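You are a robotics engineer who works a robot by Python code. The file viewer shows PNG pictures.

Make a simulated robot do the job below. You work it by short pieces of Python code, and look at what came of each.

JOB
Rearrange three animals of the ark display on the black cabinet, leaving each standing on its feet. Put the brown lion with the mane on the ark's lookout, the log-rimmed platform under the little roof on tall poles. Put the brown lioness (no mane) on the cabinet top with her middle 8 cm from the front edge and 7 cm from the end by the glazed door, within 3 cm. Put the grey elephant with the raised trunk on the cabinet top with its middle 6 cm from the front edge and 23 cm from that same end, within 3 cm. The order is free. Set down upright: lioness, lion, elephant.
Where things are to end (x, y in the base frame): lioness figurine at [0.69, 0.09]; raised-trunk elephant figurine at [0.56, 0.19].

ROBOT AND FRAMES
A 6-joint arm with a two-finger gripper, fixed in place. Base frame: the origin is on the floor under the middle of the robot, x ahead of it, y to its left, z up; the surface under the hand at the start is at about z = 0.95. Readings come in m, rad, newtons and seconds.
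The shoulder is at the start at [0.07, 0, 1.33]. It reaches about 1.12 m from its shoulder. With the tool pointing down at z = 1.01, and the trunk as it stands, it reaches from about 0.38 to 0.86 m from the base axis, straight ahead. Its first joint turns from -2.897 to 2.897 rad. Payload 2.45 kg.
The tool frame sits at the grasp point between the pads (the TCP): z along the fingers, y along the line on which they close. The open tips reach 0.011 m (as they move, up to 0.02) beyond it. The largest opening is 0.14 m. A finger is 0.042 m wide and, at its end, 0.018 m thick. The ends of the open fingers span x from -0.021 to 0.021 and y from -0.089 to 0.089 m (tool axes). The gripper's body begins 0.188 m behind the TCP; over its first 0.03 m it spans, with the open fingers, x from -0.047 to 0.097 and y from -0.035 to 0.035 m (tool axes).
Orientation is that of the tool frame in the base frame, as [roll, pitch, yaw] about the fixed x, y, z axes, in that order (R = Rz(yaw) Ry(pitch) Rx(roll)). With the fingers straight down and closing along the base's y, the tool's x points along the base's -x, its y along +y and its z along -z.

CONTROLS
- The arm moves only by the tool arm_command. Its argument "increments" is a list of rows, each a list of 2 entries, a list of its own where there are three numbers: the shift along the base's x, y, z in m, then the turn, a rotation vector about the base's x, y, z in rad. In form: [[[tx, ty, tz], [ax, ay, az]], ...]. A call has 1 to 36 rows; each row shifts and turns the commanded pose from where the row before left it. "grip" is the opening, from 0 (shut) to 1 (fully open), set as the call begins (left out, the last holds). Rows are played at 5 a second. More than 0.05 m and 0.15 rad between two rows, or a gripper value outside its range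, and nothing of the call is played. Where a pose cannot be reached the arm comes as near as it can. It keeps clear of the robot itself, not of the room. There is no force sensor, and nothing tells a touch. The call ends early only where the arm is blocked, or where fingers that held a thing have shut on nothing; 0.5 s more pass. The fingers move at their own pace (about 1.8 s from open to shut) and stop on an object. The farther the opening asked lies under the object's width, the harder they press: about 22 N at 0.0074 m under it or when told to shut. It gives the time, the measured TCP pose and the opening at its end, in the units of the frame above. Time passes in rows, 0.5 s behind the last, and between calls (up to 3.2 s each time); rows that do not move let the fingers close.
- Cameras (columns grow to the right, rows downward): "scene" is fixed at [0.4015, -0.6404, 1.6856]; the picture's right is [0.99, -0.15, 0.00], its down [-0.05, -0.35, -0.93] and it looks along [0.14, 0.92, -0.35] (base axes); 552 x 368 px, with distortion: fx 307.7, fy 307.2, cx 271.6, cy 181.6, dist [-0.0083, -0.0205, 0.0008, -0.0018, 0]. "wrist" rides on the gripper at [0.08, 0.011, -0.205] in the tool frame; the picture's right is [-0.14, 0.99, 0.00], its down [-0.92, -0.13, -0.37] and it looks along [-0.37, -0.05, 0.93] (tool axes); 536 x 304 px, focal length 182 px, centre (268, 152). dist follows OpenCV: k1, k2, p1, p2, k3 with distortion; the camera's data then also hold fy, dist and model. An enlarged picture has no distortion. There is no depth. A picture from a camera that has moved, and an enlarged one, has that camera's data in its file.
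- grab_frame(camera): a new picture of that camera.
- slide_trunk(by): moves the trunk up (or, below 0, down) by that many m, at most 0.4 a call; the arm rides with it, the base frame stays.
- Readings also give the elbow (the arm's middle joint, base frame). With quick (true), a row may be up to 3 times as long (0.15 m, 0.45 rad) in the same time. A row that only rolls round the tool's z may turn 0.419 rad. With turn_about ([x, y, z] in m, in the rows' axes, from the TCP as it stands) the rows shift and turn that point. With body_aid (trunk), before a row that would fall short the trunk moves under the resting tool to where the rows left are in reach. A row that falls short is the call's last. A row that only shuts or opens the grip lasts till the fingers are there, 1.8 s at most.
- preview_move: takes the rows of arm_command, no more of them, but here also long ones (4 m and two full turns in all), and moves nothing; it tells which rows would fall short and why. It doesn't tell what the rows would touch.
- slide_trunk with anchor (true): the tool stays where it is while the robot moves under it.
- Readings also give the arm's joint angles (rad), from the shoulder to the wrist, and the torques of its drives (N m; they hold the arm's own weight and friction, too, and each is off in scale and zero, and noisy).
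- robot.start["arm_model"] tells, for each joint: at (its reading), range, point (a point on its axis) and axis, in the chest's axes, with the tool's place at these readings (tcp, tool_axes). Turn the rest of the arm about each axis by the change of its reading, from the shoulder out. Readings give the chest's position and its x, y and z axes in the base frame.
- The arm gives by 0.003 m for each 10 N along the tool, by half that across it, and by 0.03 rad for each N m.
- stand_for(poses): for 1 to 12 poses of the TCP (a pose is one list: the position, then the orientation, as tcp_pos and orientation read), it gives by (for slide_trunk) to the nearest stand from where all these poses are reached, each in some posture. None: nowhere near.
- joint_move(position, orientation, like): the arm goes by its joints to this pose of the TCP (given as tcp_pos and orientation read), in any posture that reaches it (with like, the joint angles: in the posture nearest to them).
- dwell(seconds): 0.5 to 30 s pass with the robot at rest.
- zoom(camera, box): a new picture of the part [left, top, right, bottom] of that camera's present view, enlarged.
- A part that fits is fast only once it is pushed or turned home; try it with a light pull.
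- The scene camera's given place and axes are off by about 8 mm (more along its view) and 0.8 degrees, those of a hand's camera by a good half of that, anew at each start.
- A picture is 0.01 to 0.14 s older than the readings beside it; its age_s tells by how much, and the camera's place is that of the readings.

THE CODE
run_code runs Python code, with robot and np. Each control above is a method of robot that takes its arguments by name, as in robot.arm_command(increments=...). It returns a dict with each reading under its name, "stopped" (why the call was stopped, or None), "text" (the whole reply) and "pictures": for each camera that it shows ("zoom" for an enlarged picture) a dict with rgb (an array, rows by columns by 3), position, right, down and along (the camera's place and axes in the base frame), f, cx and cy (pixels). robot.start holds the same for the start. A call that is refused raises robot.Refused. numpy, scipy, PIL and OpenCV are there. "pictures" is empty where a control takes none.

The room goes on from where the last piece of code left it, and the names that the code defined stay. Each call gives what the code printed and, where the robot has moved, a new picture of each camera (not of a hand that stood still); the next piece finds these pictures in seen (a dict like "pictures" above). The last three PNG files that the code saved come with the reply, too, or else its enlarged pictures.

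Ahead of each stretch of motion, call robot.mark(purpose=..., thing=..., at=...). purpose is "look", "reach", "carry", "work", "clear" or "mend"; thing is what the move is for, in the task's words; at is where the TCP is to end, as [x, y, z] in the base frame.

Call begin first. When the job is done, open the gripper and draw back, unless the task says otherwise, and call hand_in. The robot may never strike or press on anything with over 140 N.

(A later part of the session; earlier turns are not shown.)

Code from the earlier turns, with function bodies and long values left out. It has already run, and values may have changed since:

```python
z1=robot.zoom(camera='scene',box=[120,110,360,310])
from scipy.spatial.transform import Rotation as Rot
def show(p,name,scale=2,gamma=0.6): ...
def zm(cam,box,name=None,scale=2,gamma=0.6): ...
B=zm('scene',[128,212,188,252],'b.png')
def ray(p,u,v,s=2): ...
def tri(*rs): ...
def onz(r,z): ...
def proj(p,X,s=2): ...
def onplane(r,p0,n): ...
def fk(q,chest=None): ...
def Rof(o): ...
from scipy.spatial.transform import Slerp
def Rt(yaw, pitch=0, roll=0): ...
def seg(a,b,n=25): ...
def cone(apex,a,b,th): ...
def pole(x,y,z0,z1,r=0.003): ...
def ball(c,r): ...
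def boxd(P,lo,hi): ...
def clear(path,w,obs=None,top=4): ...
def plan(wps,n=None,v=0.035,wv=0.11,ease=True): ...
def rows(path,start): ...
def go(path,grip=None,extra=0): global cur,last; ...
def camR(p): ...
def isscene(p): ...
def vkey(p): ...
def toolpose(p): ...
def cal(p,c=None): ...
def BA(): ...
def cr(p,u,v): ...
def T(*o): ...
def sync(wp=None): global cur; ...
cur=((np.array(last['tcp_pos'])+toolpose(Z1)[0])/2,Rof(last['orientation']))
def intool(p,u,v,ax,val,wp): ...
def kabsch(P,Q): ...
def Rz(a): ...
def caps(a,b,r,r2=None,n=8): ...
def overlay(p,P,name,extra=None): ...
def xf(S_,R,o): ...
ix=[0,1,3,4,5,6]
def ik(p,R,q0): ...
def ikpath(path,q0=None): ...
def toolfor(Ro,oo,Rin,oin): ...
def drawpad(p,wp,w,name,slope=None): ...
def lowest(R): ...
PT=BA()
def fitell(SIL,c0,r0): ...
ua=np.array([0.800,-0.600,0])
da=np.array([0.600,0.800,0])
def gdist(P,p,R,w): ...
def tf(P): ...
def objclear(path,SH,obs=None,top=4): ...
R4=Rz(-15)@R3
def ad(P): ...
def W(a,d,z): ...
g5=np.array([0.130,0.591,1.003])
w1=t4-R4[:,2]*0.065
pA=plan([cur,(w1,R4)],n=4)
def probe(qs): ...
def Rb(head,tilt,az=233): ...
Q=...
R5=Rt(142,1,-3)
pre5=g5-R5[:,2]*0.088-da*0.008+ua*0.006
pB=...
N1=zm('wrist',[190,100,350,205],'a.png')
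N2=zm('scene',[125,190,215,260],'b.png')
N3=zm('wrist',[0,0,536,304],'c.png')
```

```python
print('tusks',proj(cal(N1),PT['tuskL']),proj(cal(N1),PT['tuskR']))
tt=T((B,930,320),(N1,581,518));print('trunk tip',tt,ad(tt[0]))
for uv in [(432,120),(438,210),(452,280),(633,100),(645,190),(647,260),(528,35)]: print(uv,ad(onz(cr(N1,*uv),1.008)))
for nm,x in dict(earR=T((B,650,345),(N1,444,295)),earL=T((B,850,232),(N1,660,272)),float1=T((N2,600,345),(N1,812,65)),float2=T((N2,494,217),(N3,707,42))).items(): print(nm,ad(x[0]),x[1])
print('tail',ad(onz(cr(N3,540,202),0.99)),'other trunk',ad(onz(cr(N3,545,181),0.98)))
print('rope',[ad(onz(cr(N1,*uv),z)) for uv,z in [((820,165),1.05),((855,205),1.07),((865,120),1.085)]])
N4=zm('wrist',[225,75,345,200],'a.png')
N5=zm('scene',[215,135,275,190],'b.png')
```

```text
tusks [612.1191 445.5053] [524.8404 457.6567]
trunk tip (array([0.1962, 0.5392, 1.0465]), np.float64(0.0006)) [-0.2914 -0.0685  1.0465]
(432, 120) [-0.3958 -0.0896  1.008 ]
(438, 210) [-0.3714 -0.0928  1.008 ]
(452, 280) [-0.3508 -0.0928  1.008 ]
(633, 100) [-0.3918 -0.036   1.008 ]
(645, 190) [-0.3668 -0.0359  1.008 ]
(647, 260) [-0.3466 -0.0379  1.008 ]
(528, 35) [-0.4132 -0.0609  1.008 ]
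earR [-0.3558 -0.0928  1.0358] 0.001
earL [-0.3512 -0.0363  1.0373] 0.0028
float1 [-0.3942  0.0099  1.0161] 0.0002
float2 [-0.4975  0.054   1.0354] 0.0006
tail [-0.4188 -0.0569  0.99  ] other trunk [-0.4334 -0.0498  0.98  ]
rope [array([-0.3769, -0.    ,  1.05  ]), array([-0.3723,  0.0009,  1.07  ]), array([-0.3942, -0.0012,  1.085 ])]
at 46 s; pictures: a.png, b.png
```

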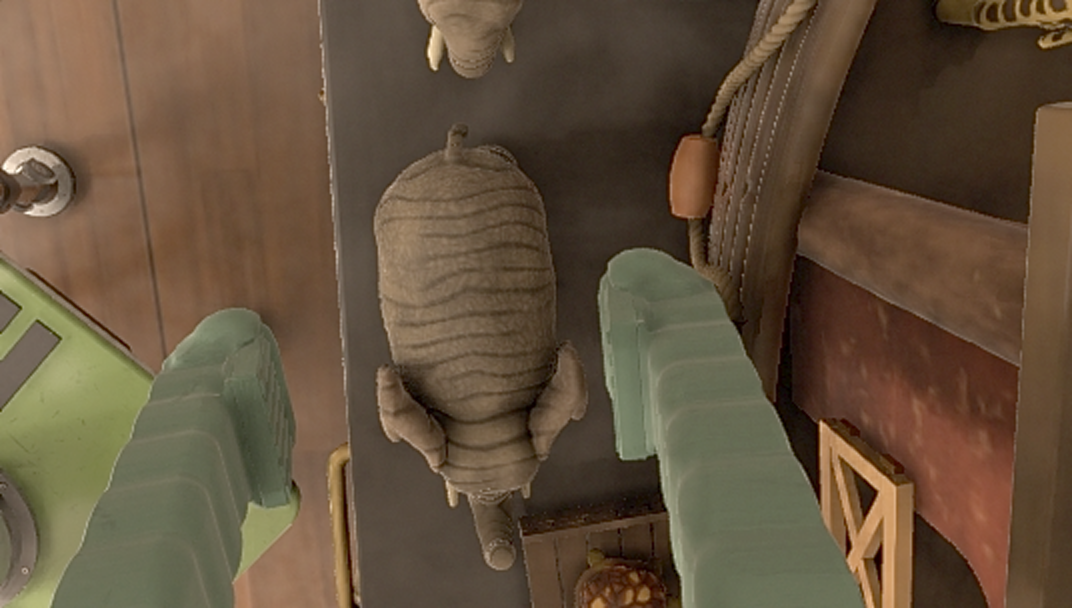

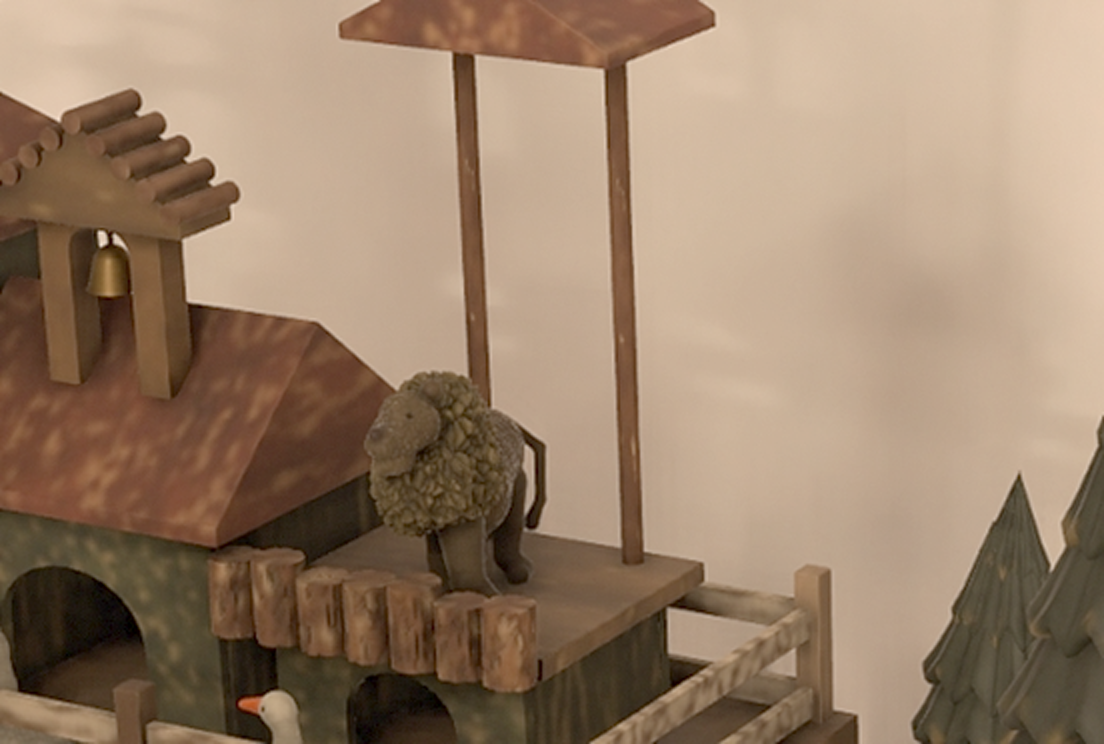

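```python
R5=Rt(140,1,-2);g5=W(-0.375,-0.0640,0.998)
path=plan([cur,(W(-0.375,-0.069,1.04),R5),(g5,R5)],n=7)
print(g5,robot.preview_move(increments=rows(path,cur))['text'],clear(path,0.074))
robot.mark(purpose='reach',thing='raised-trunk elephant',at=g5.tolist())
go(path,grip=0.074)
N6=zm('wrist',[190,100,350,215],'a.png')
N7=zm('scene',[135,205,200,255],'b.png')
print(toolpose(N6)[0])
```

```text
[0.132 0.593 0.998] every row is in reach [((0.004, 4), ('hull2', 'fing')), ((0.0066, 3), ('hull2', 'tip')), ((0.0152, 3), ('hull2', 'pad')), ((0.0259, 6), ('rail', 'wrist'))]
clock: 48.0
tcp_pos: [0.1324, 0.5925, 0.997]
orientation: [3.106, -0.019, 2.449]
grip_width: 0.074
joint angles: [-1.468, 0.775, 0.0, 1.717, -0.005, 0.611, 2.164]
joint torques: [-0.88, -27.77, 0.92, -5.99, -0.21, 0.02, -0.01]
elbow: [0.1034, 0.3185, 1.5954]
joints allow a turn about the tool's z of: [0.698, -5.061]
trunk travel left (down, up): [-0.14, 0.09]
chest position: [0.0399, -0.0011, 1.3305]
chest axes: [[1.0, 0.0, 0.0001], [0.0, 1.0, -0.0001], [-0.0001, 0.0001, 1.0]]
err [ 0.0004 -0.0005 -0.001 ] [0.0015 0.0008 0.0049] None
[0.1312 0.5939 0.9956]
at 48 s; pictures: scene, wrist, a.png, b.png
```

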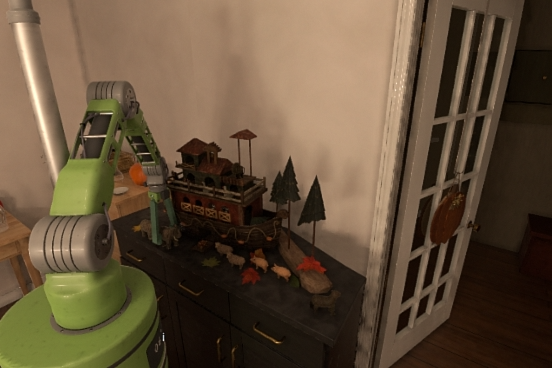

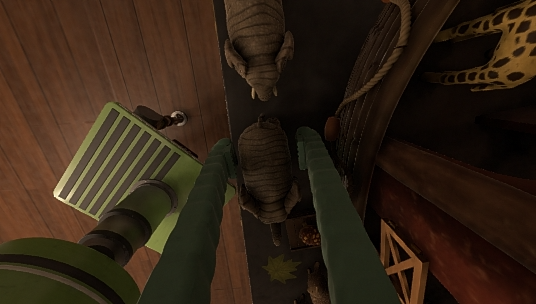

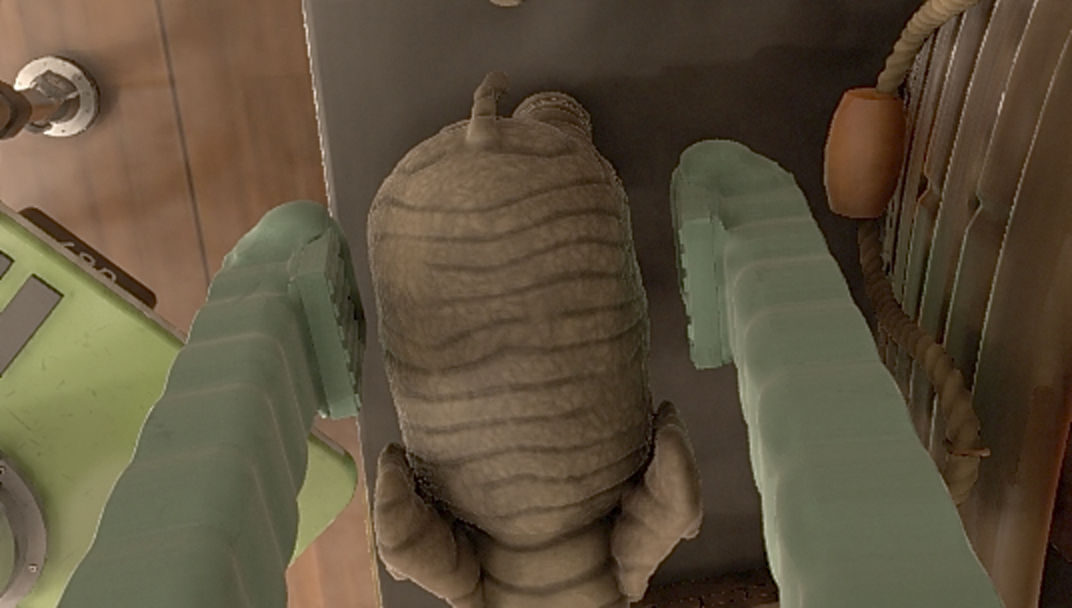

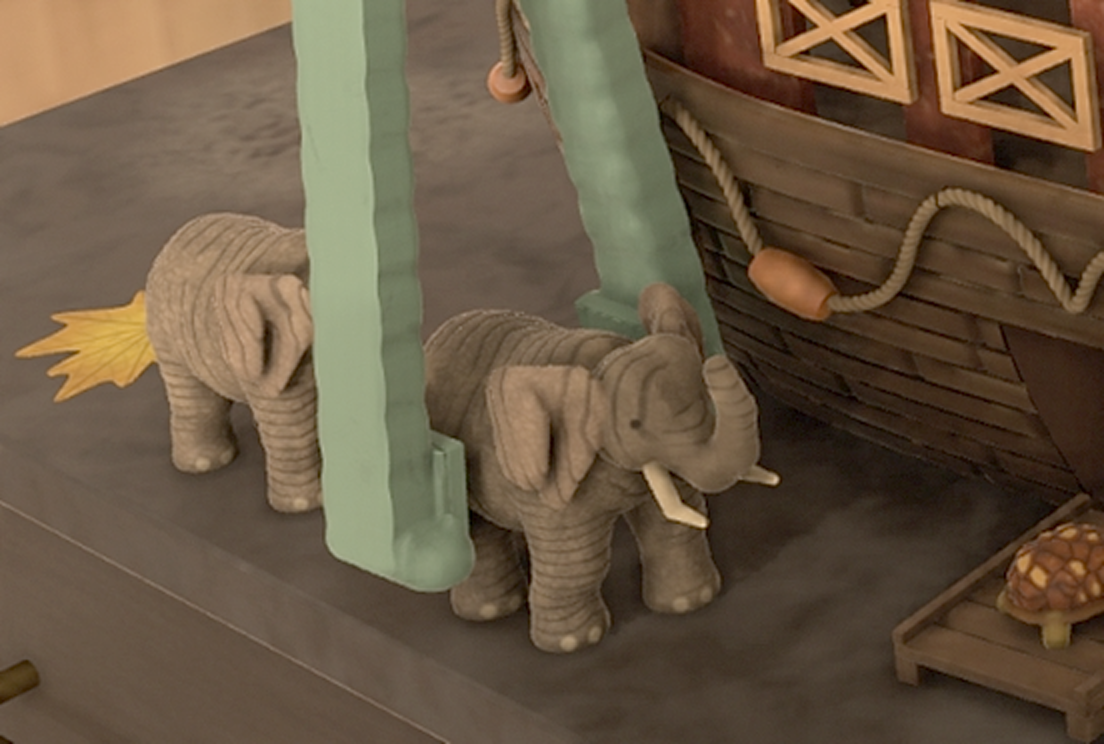

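```python
g5=g5+ua*0.003-da*0.0008+[0,0,0.001]
robot.mark(purpose='reach',thing='raised-trunk elephant',at=g5.tolist())
go([(g5,R5)],grip=0.044,extra=6)
N8=zm('wrist',[190,100,350,215],'a.png')
tg5=(toolpose(N8)[0]+np.array(last['tcp_pos']))/2;print(tg5)
if 0.05<last['grip_width']<0.064:
    robot.mark(purpose='carry',thing='raised-trunk elephant',at=[0.543,0.199,0.998])
    go(plan([cur,(g5+[0,0,0.015],R5),(g5+ua*0.012+[0,0,0.035],R5)],n=4))
    N9=zm('wrist',[190,100,350,215],'b.png')
    N10=zm('scene',[135,195,200,255],'c.png')
```

```text
clock: 49.4
tcp_pos: [0.134, 0.5906, 0.9998]
orientation: [3.106, -0.019, 2.449]
grip_width: 0.0581
joint angles: [-1.464, 0.77, 0.0, 1.726, -0.007, 0.607, 2.162]
joint torques: [-0.73, -28.0, 0.5, -5.67, -0.32, -0.02, -0.06]
elbow: [0.1033, 0.3139, 1.6024]
joints allow a turn about the tool's z of: [0.698, -5.061]
trunk travel left (down, up): [-0.14, 0.09]
chest position: [0.04, -0.0012, 1.3305]
chest axes: [[1.0, 0.0, 0.0], [0.0, 1.0, 0.0], [0.0, 0.0, 1.0]]
err [0.     0.     0.0008] [0.0015 0.0008 0.0049] None
[0.1341 0.5914 0.9984]
clock: 50.6
tcp_pos: [0.1447, 0.5842, 1.0343]
orientation: [3.106, -0.021, 2.449]
grip_width: 0.0581
joint angles: [-1.445, 0.698, 0.0, 1.747, 0.0, 0.656, 2.14]
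joint torques: [-1.09, -28.8, 0.89, -8.15, -0.3, 0.11, 0.03]
elbow: [0.1072, 0.2955, 1.6248]
joints allow a turn about the tool's z of: [0.873, -5.061]
trunk travel left (down, up): [-0.14, 0.09]
chest position: [0.0402, -0.0012, 1.3305]
chest axes: [[1.0, 0.0, -0.0001], [0.0, 1.0, 0.0], [0.0001, 0.0, 1.0]]
err [0.0011 0.0008 0.0003] [0.0028 0.0023 0.0049] None
at 51 s; pictures: scene, wrist, a.png, b.png, c.png
```

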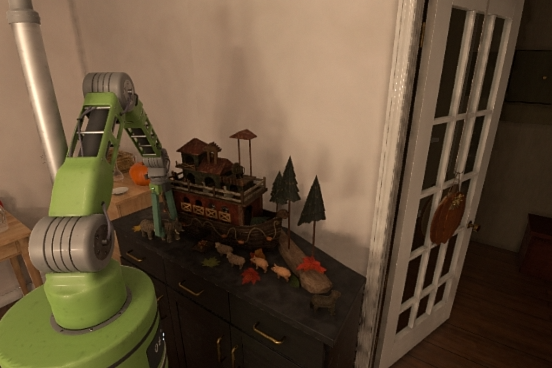

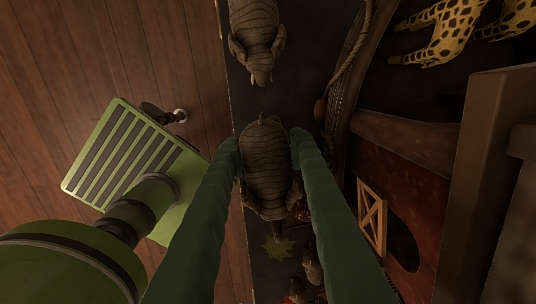

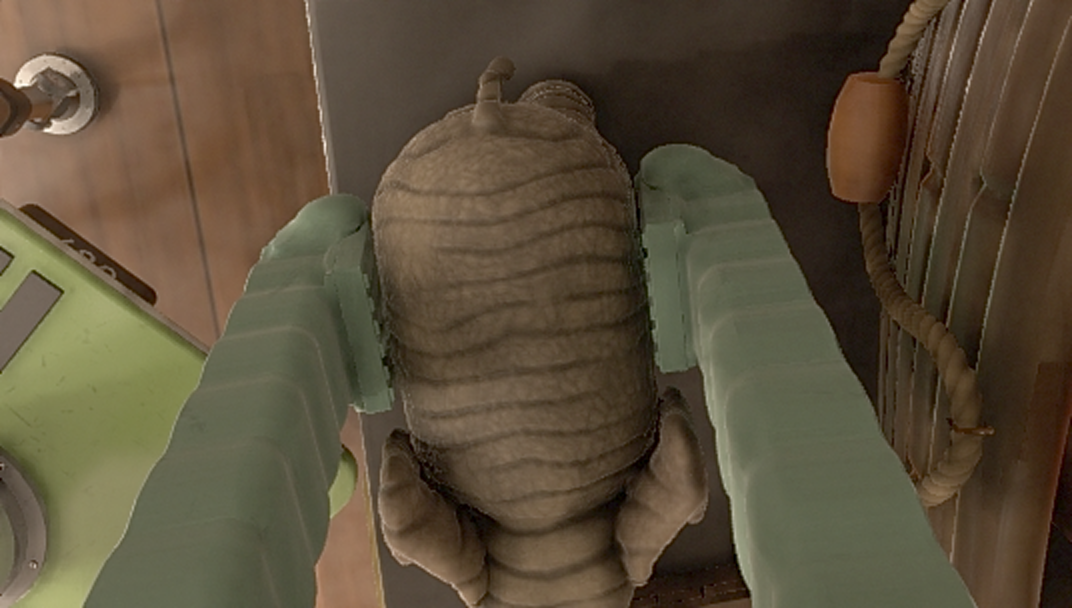

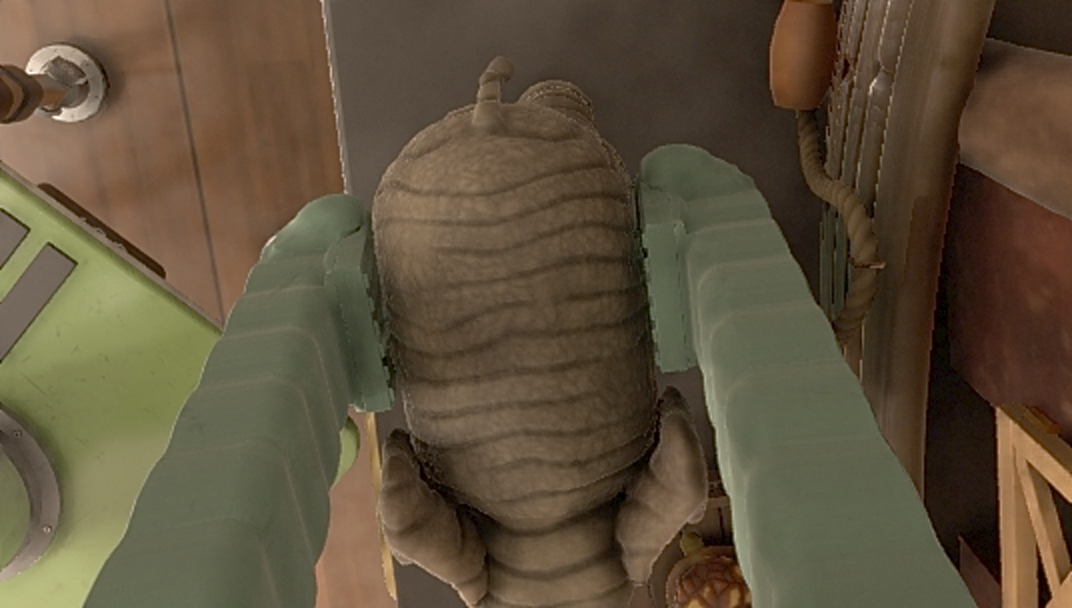

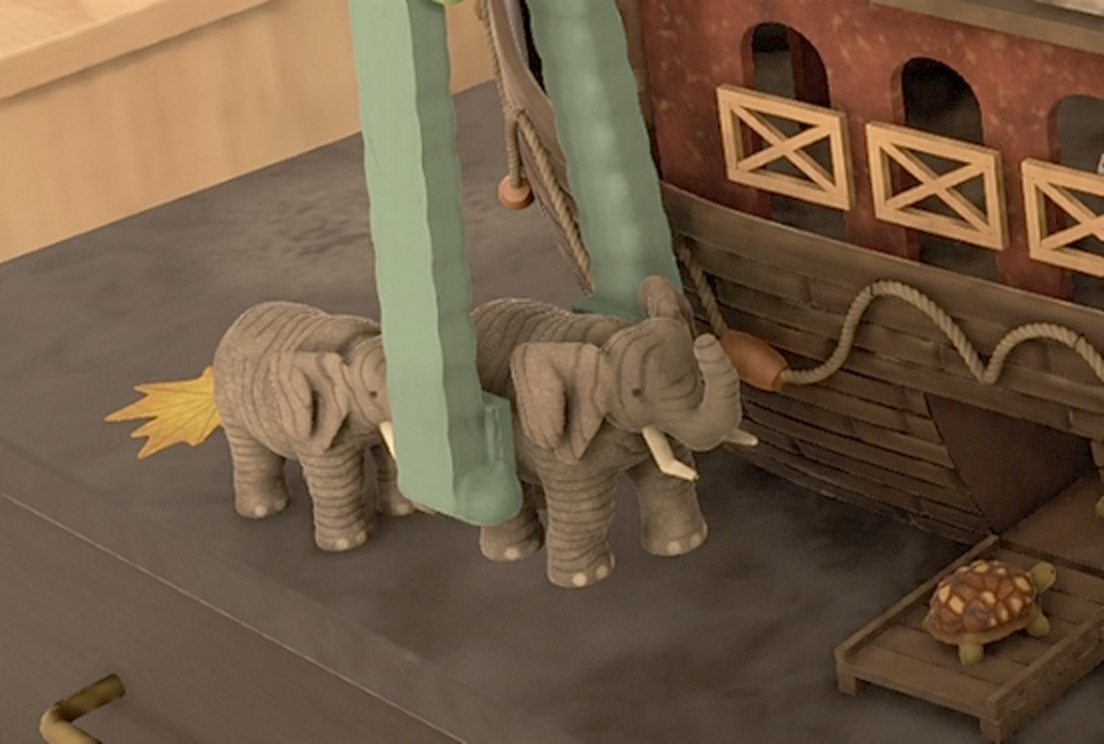

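```python
R6=Rz(-5)@R5;t6=np.array([0.544,0.200,0.9985])
wps=[cur,([0.22,0.522,1.072],R5),([0.40,0.342,1.078],Rz(-3)@R5),([0.53,0.212,1.055],R6),(t6+[0,0,0.014],R6)]
path=plan(wps,v=0.035)
print(len(path),clear(path,0.058),robot.preview_move(increments=rows(path,cur))['text'])
print(ikpath(path)[::4][:,ix])
robot.mark(purpose='carry',thing='raised-trunk elephant',at=t6.tolist())
if 'every row' in robot.preview_move(increments=rows(path,cur))['text'] and clear(path,0.058)[0][0][0]>0.005:
    go(path)
    O1=zm('wrist',[190,100,350,215],'a.png')
    O2=zm('scene',[235,240,345,320],'b.png')
    O3=zm('wrist',[120,30,420,290],'c.png')
```

```text
22 [((-0.0017, 1), ('hull2', 'tip')), ((-0.0004, 1), ('hull2', 'fing')), ((0.0085, 1), ('hull2', 'pad')), ((0.031, 3), ('rail', 'fing'))] every row is in reach
[[-1.4287  0.6803  1.7629 -0.0058  0.6598  2.1312]
 [-1.2939  0.5629  1.8838  0.0028  0.6561  1.9897]
 [-1.07    0.4773  2.0293  0.0166  0.5974  1.7796]
 [-0.7843  0.4384  2.0958  0.0344  0.5737  1.5068]
 [-0.4992  0.4893  2.0426  0.049   0.5822  1.2332]
 [-0.3907  0.5959  1.986   0.058   0.5351  1.1264]]
at 51 s; pictures: scene, wrist
```

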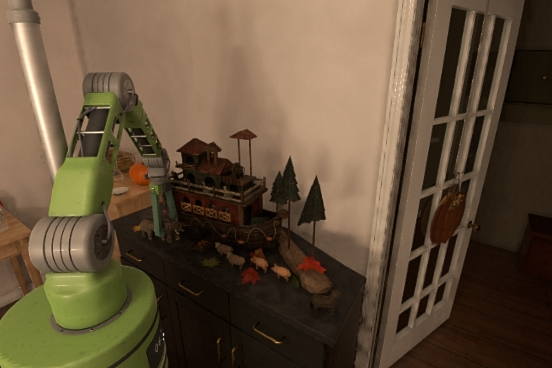

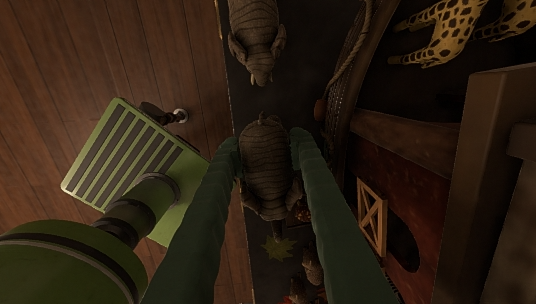

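```python
wps=[cur,(W(-.338,-.077,1.052),R5),(W(-.25,-.084,1.075),R5),([0.40,0.338,1.078],Rz(-3)@R5),([0.53,0.212,1.055],R6),(t6+[0,0,0.014],R6)]
path=plan(wps,v=0.035);cl=clear(plan(wps,n=100),0.058);pv=robot.preview_move(increments=rows(path,cur))['text']
print(len(path),cl,pv)
robot.mark(purpose='carry',thing='raised-trunk elephant',at=t6.tolist())
if 'every row' in pv and cl[0][0][0]>0.005:
    go(path)
    O1=zm('wrist',[190,100,350,215],'a.png')
    O2=zm('scene',[235,240,345,320],'b.png')
    O3=zm('wrist',[120,30,420,290],'c.png')
```

```text
22 [((0.0074, 4), ('hull2', 'fing')), ((0.0096, 5), ('hull2', 'tip')), ((0.0173, 4), ('hull2', 'pad')), ((0.0349, 0), ('rail', 'fing'))] every row is in reach
clock: 55.5
tcp_pos: [0.547, 0.1997, 1.0125]
orientation: [3.107, -0.021, 2.362]
grip_width: 0.0581
joint angles: [-0.377, 0.635, 0.0, 1.97, 0.066, 0.515, 1.098]
joint torques: [-0.74, -26.43, 0.27, -6.37, -0.22, 0.08, -0.02]
elbow: [0.3288, 0.102, 1.64]
joints allow a turn about the tool's z of: [1.92, -4.014]
trunk travel left (down, up): [-0.14, 0.09]
chest position: [0.0401, -0.0012, 1.3305]
chest axes: [[1.0, 0.0, -0.0001], [0.0, 1.0, 0.0], [0.0001, 0.0, 1.0]]
err [ 0.003  -0.0003  0.    ] [0.0023 0.0027 0.0052] None
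at 55 s; pictures: scene, wrist, a.png, b.png, c.png
```

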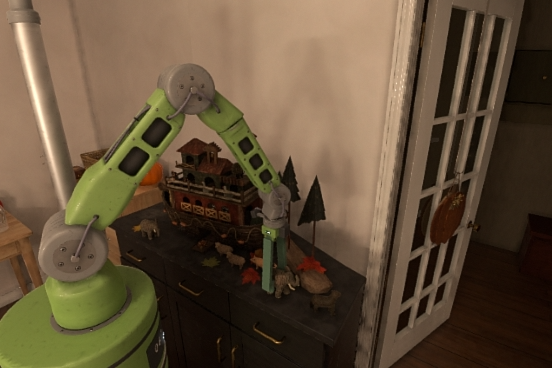

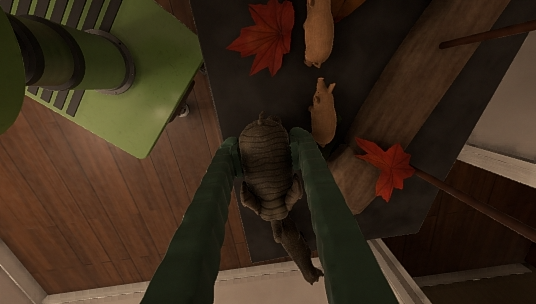

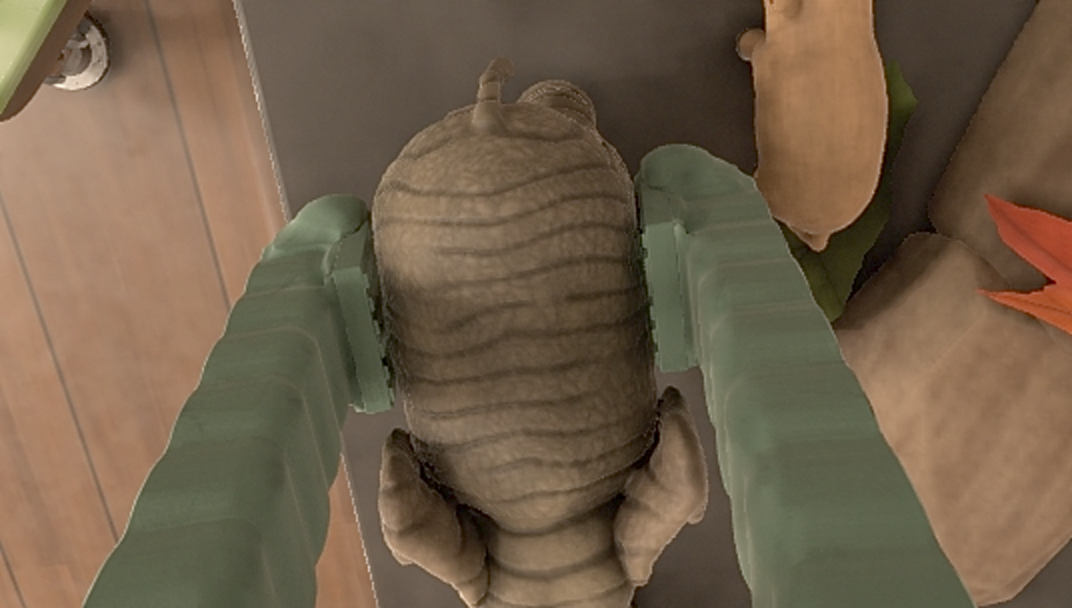

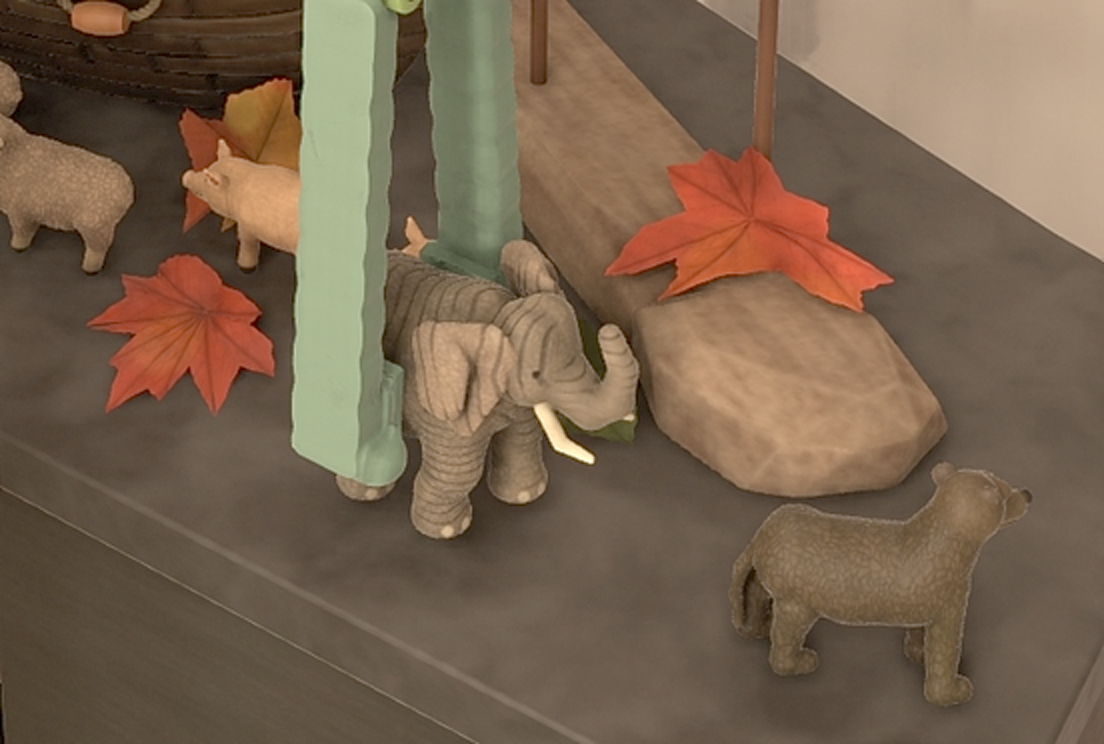

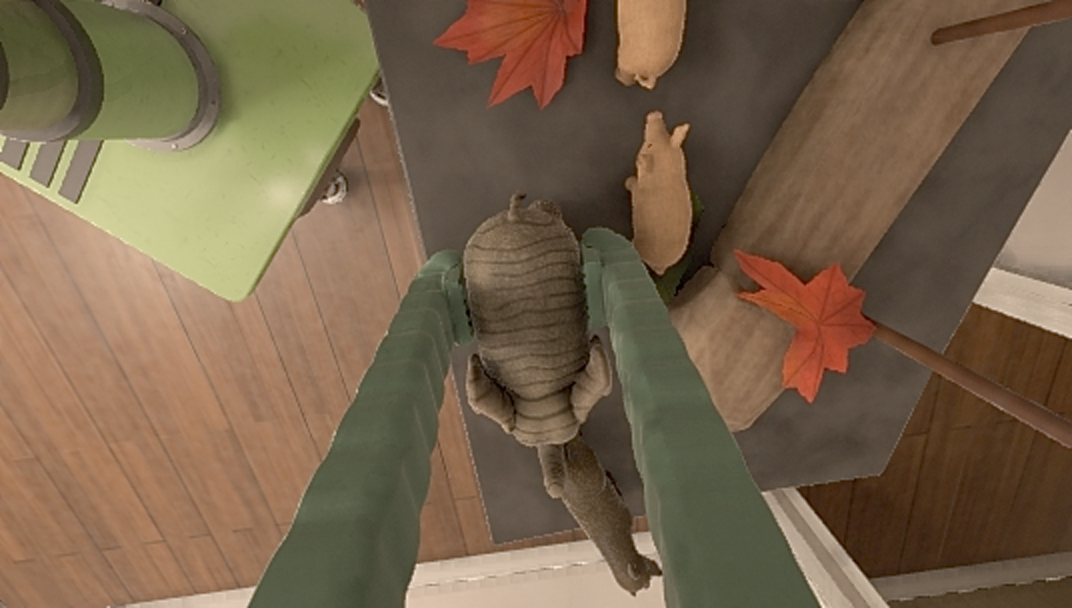

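```python
print('pig side d',onz(cr(O1,756,150),0.98)[:2].sum()*0.7071)
t6=np.array([0.5425,0.1995,0.9985])
robot.mark(purpose='carry',thing='raised-trunk elephant',at=t6.tolist())
go(plan([cur,(t6,R6)],n=4))
robot.mark(purpose='clear',thing='raised-trunk elephant',at=[0.50,0.17,1.20])
go([],grip=0.073,extra=2)
O4=zm('wrist',[190,100,350,215],'a.png')
O5=zm('scene',[235,240,345,320],'b.png')
```

```text
pig side d 0.5936956424751517
clock: 56.5
tcp_pos: [0.5426, 0.1983, 0.9984]
orientation: [3.107, -0.019, 2.365]
grip_width: 0.0581
joint angles: [-0.379, 0.654, 0.0, 1.983, 0.07, 0.48, 1.094]
joint torques: [-0.55, -25.01, 0.19, -6.02, -0.26, 0.22, 0.05]
elbow: [0.3356, 0.1065, 1.6336]
joints allow a turn about the tool's z of: [1.92, -4.014]
trunk travel left (down, up): [-0.14, 0.09]
chest position: [0.0399, -0.0012, 1.3305]
chest axes: [[1.0, 0.0, 0.0], [0.0, 1.0, 0.0], [0.0, 0.0, 1.0]]
err [ 0.0001 -0.0012 -0.0001] [0.0009 0.0013 0.0082] None
clock: 57.7
tcp_pos: [0.5428, 0.1995, 0.9967]
orientation: [3.105, -0.018, 2.358]
grip_width: 0.0729
joint angles: [-0.379, 0.656, 0.0, 1.983, 0.068, 0.476, 1.101]
joint torques: [-0.48, -24.48, 0.68, -5.27, -0.13, 0.1, -0.04]
elbow: [0.3378, 0.1047, 1.6351]
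joints allow a turn about the tool's z of: [1.92, -4.014]
trunk travel left (down, up): [-0.14, 0.09]
chest position: [0.04, -0.0012, 1.3305]
chest axes: [[1.0, 0.0, 0.0], [0.0, 1.0, 0.0], [0.0, 0.0, 1.0]]
err [ 0.0003  0.     -0.0018] [ 0.0016 -0.0008  0.0012] None
at 58 s; pictures: scene, wrist, a.png, b.png
```

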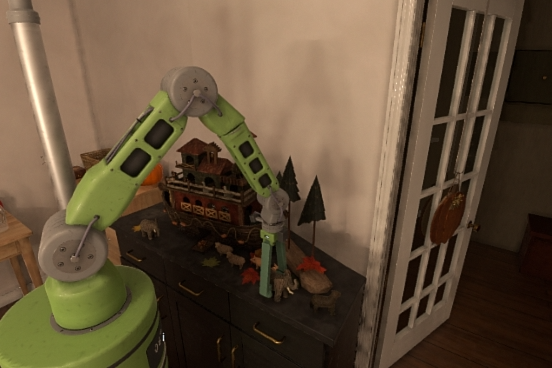

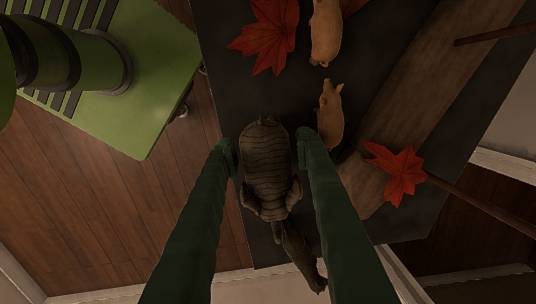

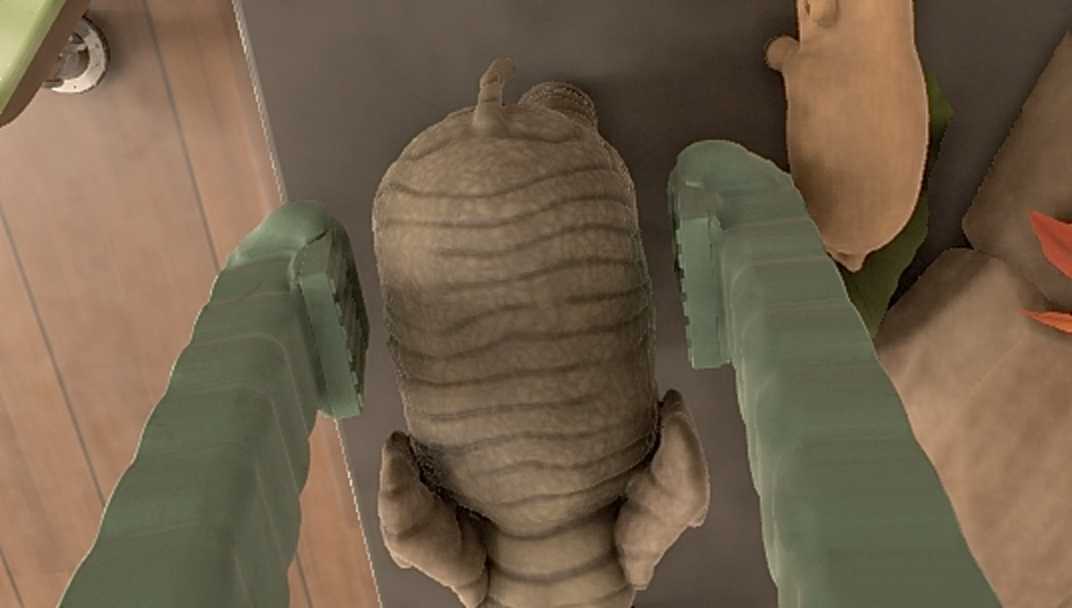

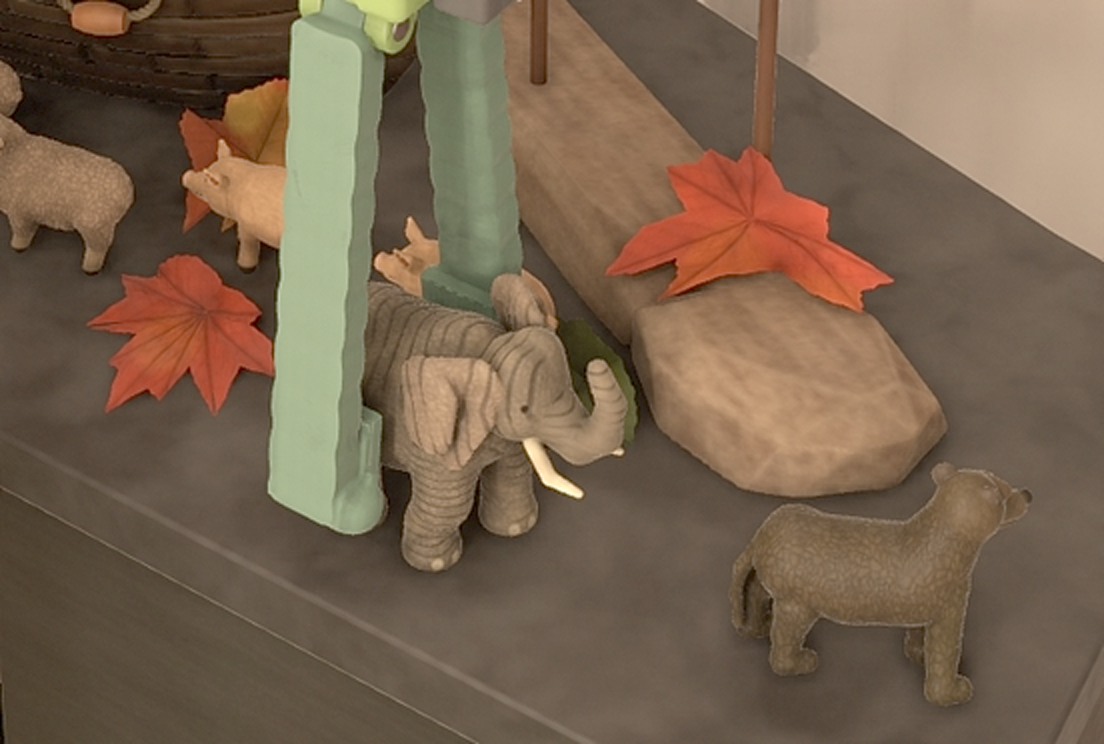

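```python
pe=np.array([0.50,0.16,1.21])
robot.mark(purpose='clear',thing='raised-trunk elephant',at=pe.tolist())
p1=plan([cur,(t6+[-0.002,0.002,0.08],R6)],n=4);p2=plan([p1[-1],(pe,R6)],n=6)
print(clear(p2,0.14),robot.preview_move(increments=rows(p1+p2,cur))['text'])
go(p1);go(p2,grip=0.14)
P1=zm('scene',[235,240,345,320],'a.png')
P2=zm('wrist',[200,60,380,200],'b.png')
P3=zm('scene',[120,110,360,310])
a=np.vstack([z1['pictures']['zoom']['rgb'],P3['rgb']]);show(a,'c.png',scale=1.8)
```

```text
[((0.0936, 0), ('poleR', 'fing')), ((0.0957, 0), ('treeR', 'fing')), ((0.0973, 0), ('poleR', 'tip')), ((0.1012, 1), ('treeR', 'tip'))] every row is in reach
clock: 59.0
tcp_pos: [0.5435, 0.202, 1.0778]
orientation: [3.105, -0.018, 2.358]
grip_width: 0.0729
joint angles: [-0.386, 0.504, 0.0, 1.97, 0.052, 0.642, 1.127]
joint torques: [-0.38, -22.26, 0.69, -6.52, -0.05, 0.27, -0.09]
elbow: [0.2875, 0.0874, 1.6765]
joints allow a turn about the tool's z of: [1.745, -4.014]
trunk travel left (down, up): [-0.14, 0.09]
chest position: [0.0402, -0.0011, 1.3305]
chest axes: [[1.0, 0.0, -0.0002], [0.0, 1.0, -0.0001], [0.0002, 0.0001, 1.0]]
err [ 0.003   0.0005 -0.0007] [ 0.0016 -0.0008  0.0012] None
clock: 60.7
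tcp_pos: [0.5013, 0.1609, 1.2101]
orientation: [3.106, -0.016, 2.354]
grip_width: 0.1401
joint angles: [-0.337, 0.199, 0.0, 2.021, 0.038, 0.897, 1.1]
joint torques: [-0.97, -16.84, 0.49, -7.99, -0.25, 0.27, 0.0]
elbow: [0.1867, 0.0392, 1.7274]
joints allow a turn about the tool's z of: [1.92, -4.014]
trunk travel left (down, up): [-0.14, 0.09]
chest position: [0.0403, -0.001, 1.3305]
chest axes: [[1.0, 0.0, -0.0002], [0.0, 1.0, -0.0002], [0.0002, 0.0002, 1.0]]
err [0.0013 0.0009 0.0001] [-0.0005 -0.0015 -0.0028] None
at 61 s; pictures: scene, wrist, a.png, b.png, c.png
```

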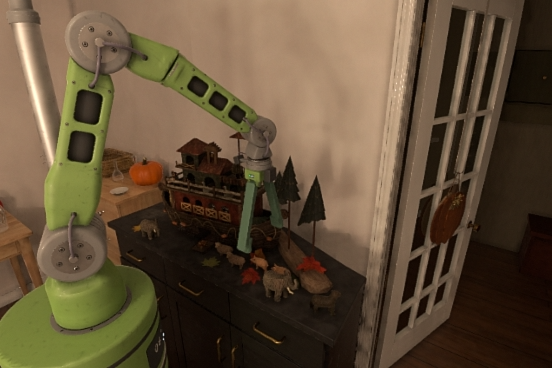

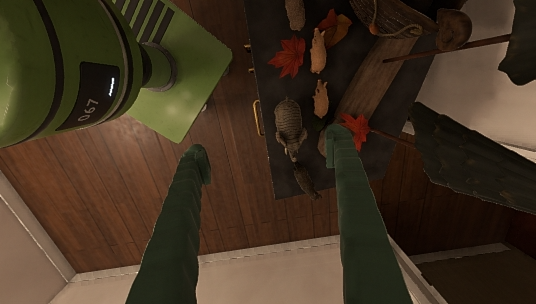

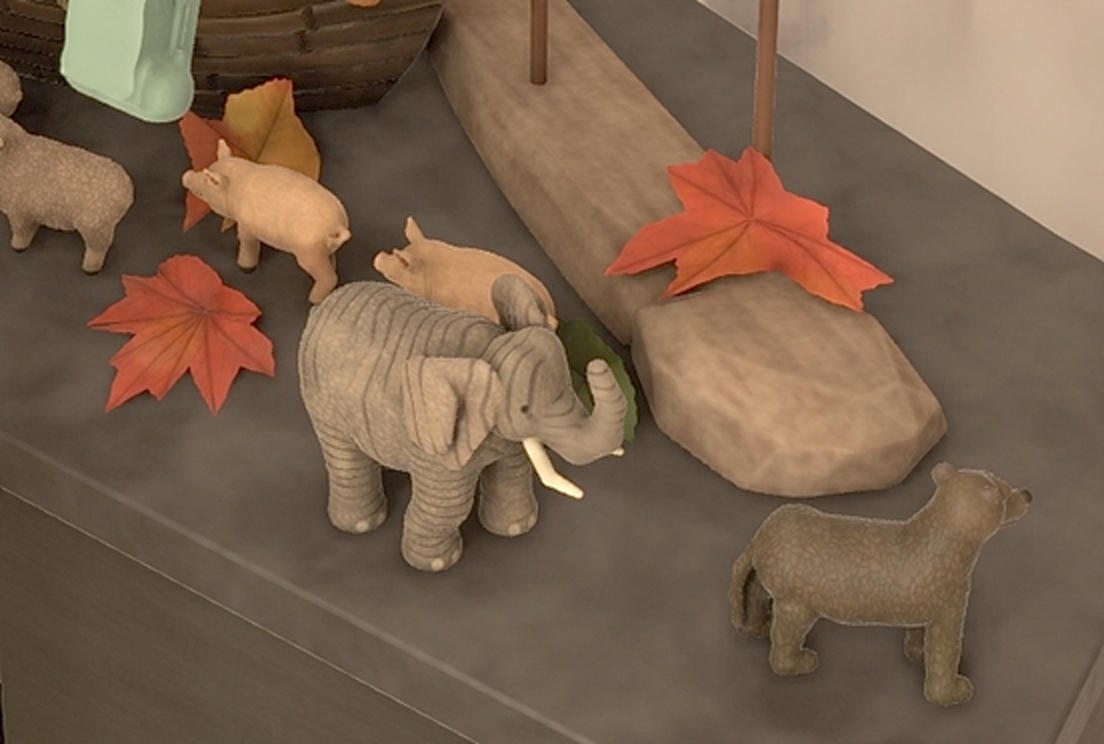

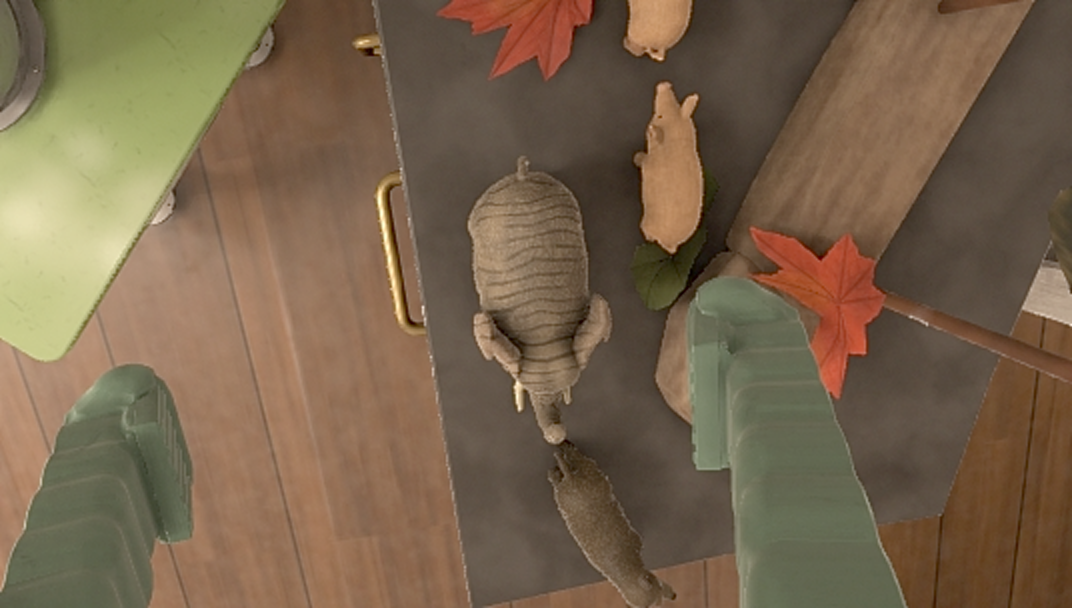

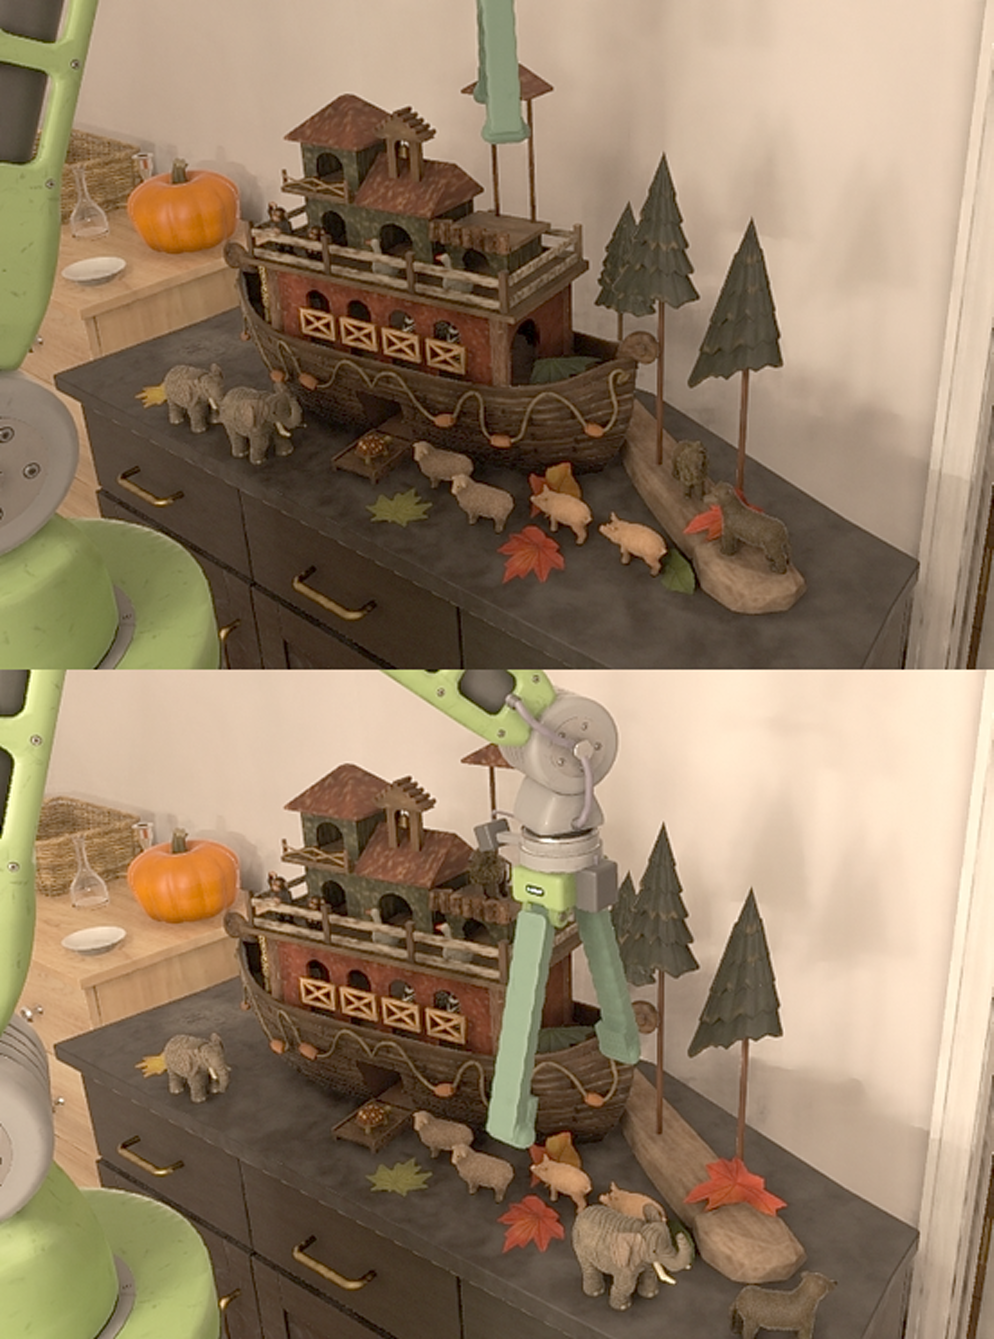

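```python
em=(T((P1,598,368),(P2,555,434))[0]+onz(cr(P2,523,158),0.99))/2
lm=(T((P1,1025,497),(P2,669,594))[0]+T((P1,740,590),(P2,560,462))[0])/2
cf=PT['cab front'];nf=np.array([0.706,0.708,0]);ue=PT['cab back']-cf;ue[2]=0;ue/=np.linalg.norm(ue);ne_=np.array([-ue[1],ue[0],0])
for n_,m in (('elephant',em),('lioness',lm)): print(n_,m[:2],'front',(m-cf)@nf,'end',(m-cf)@ne_)
P4=zm('scene',[215,150,255,185],'a.png')
```

```text
elephant [0.5573 0.1881] front 0.057995903452492205 end 0.226566602403308
lioness [0.692  0.1016] front 0.09183432065387902 end 0.06835870025155004
at 61 s; pictures: a.png
```

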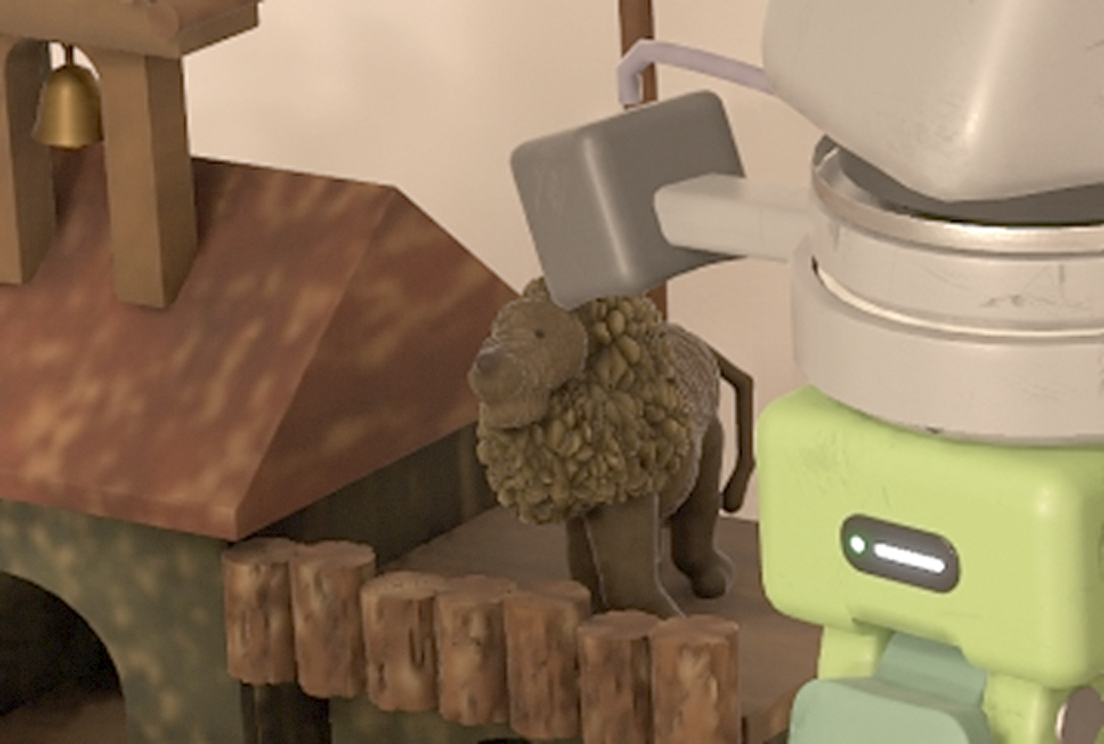

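Request:
hand_in()

```text
Handed in.
```

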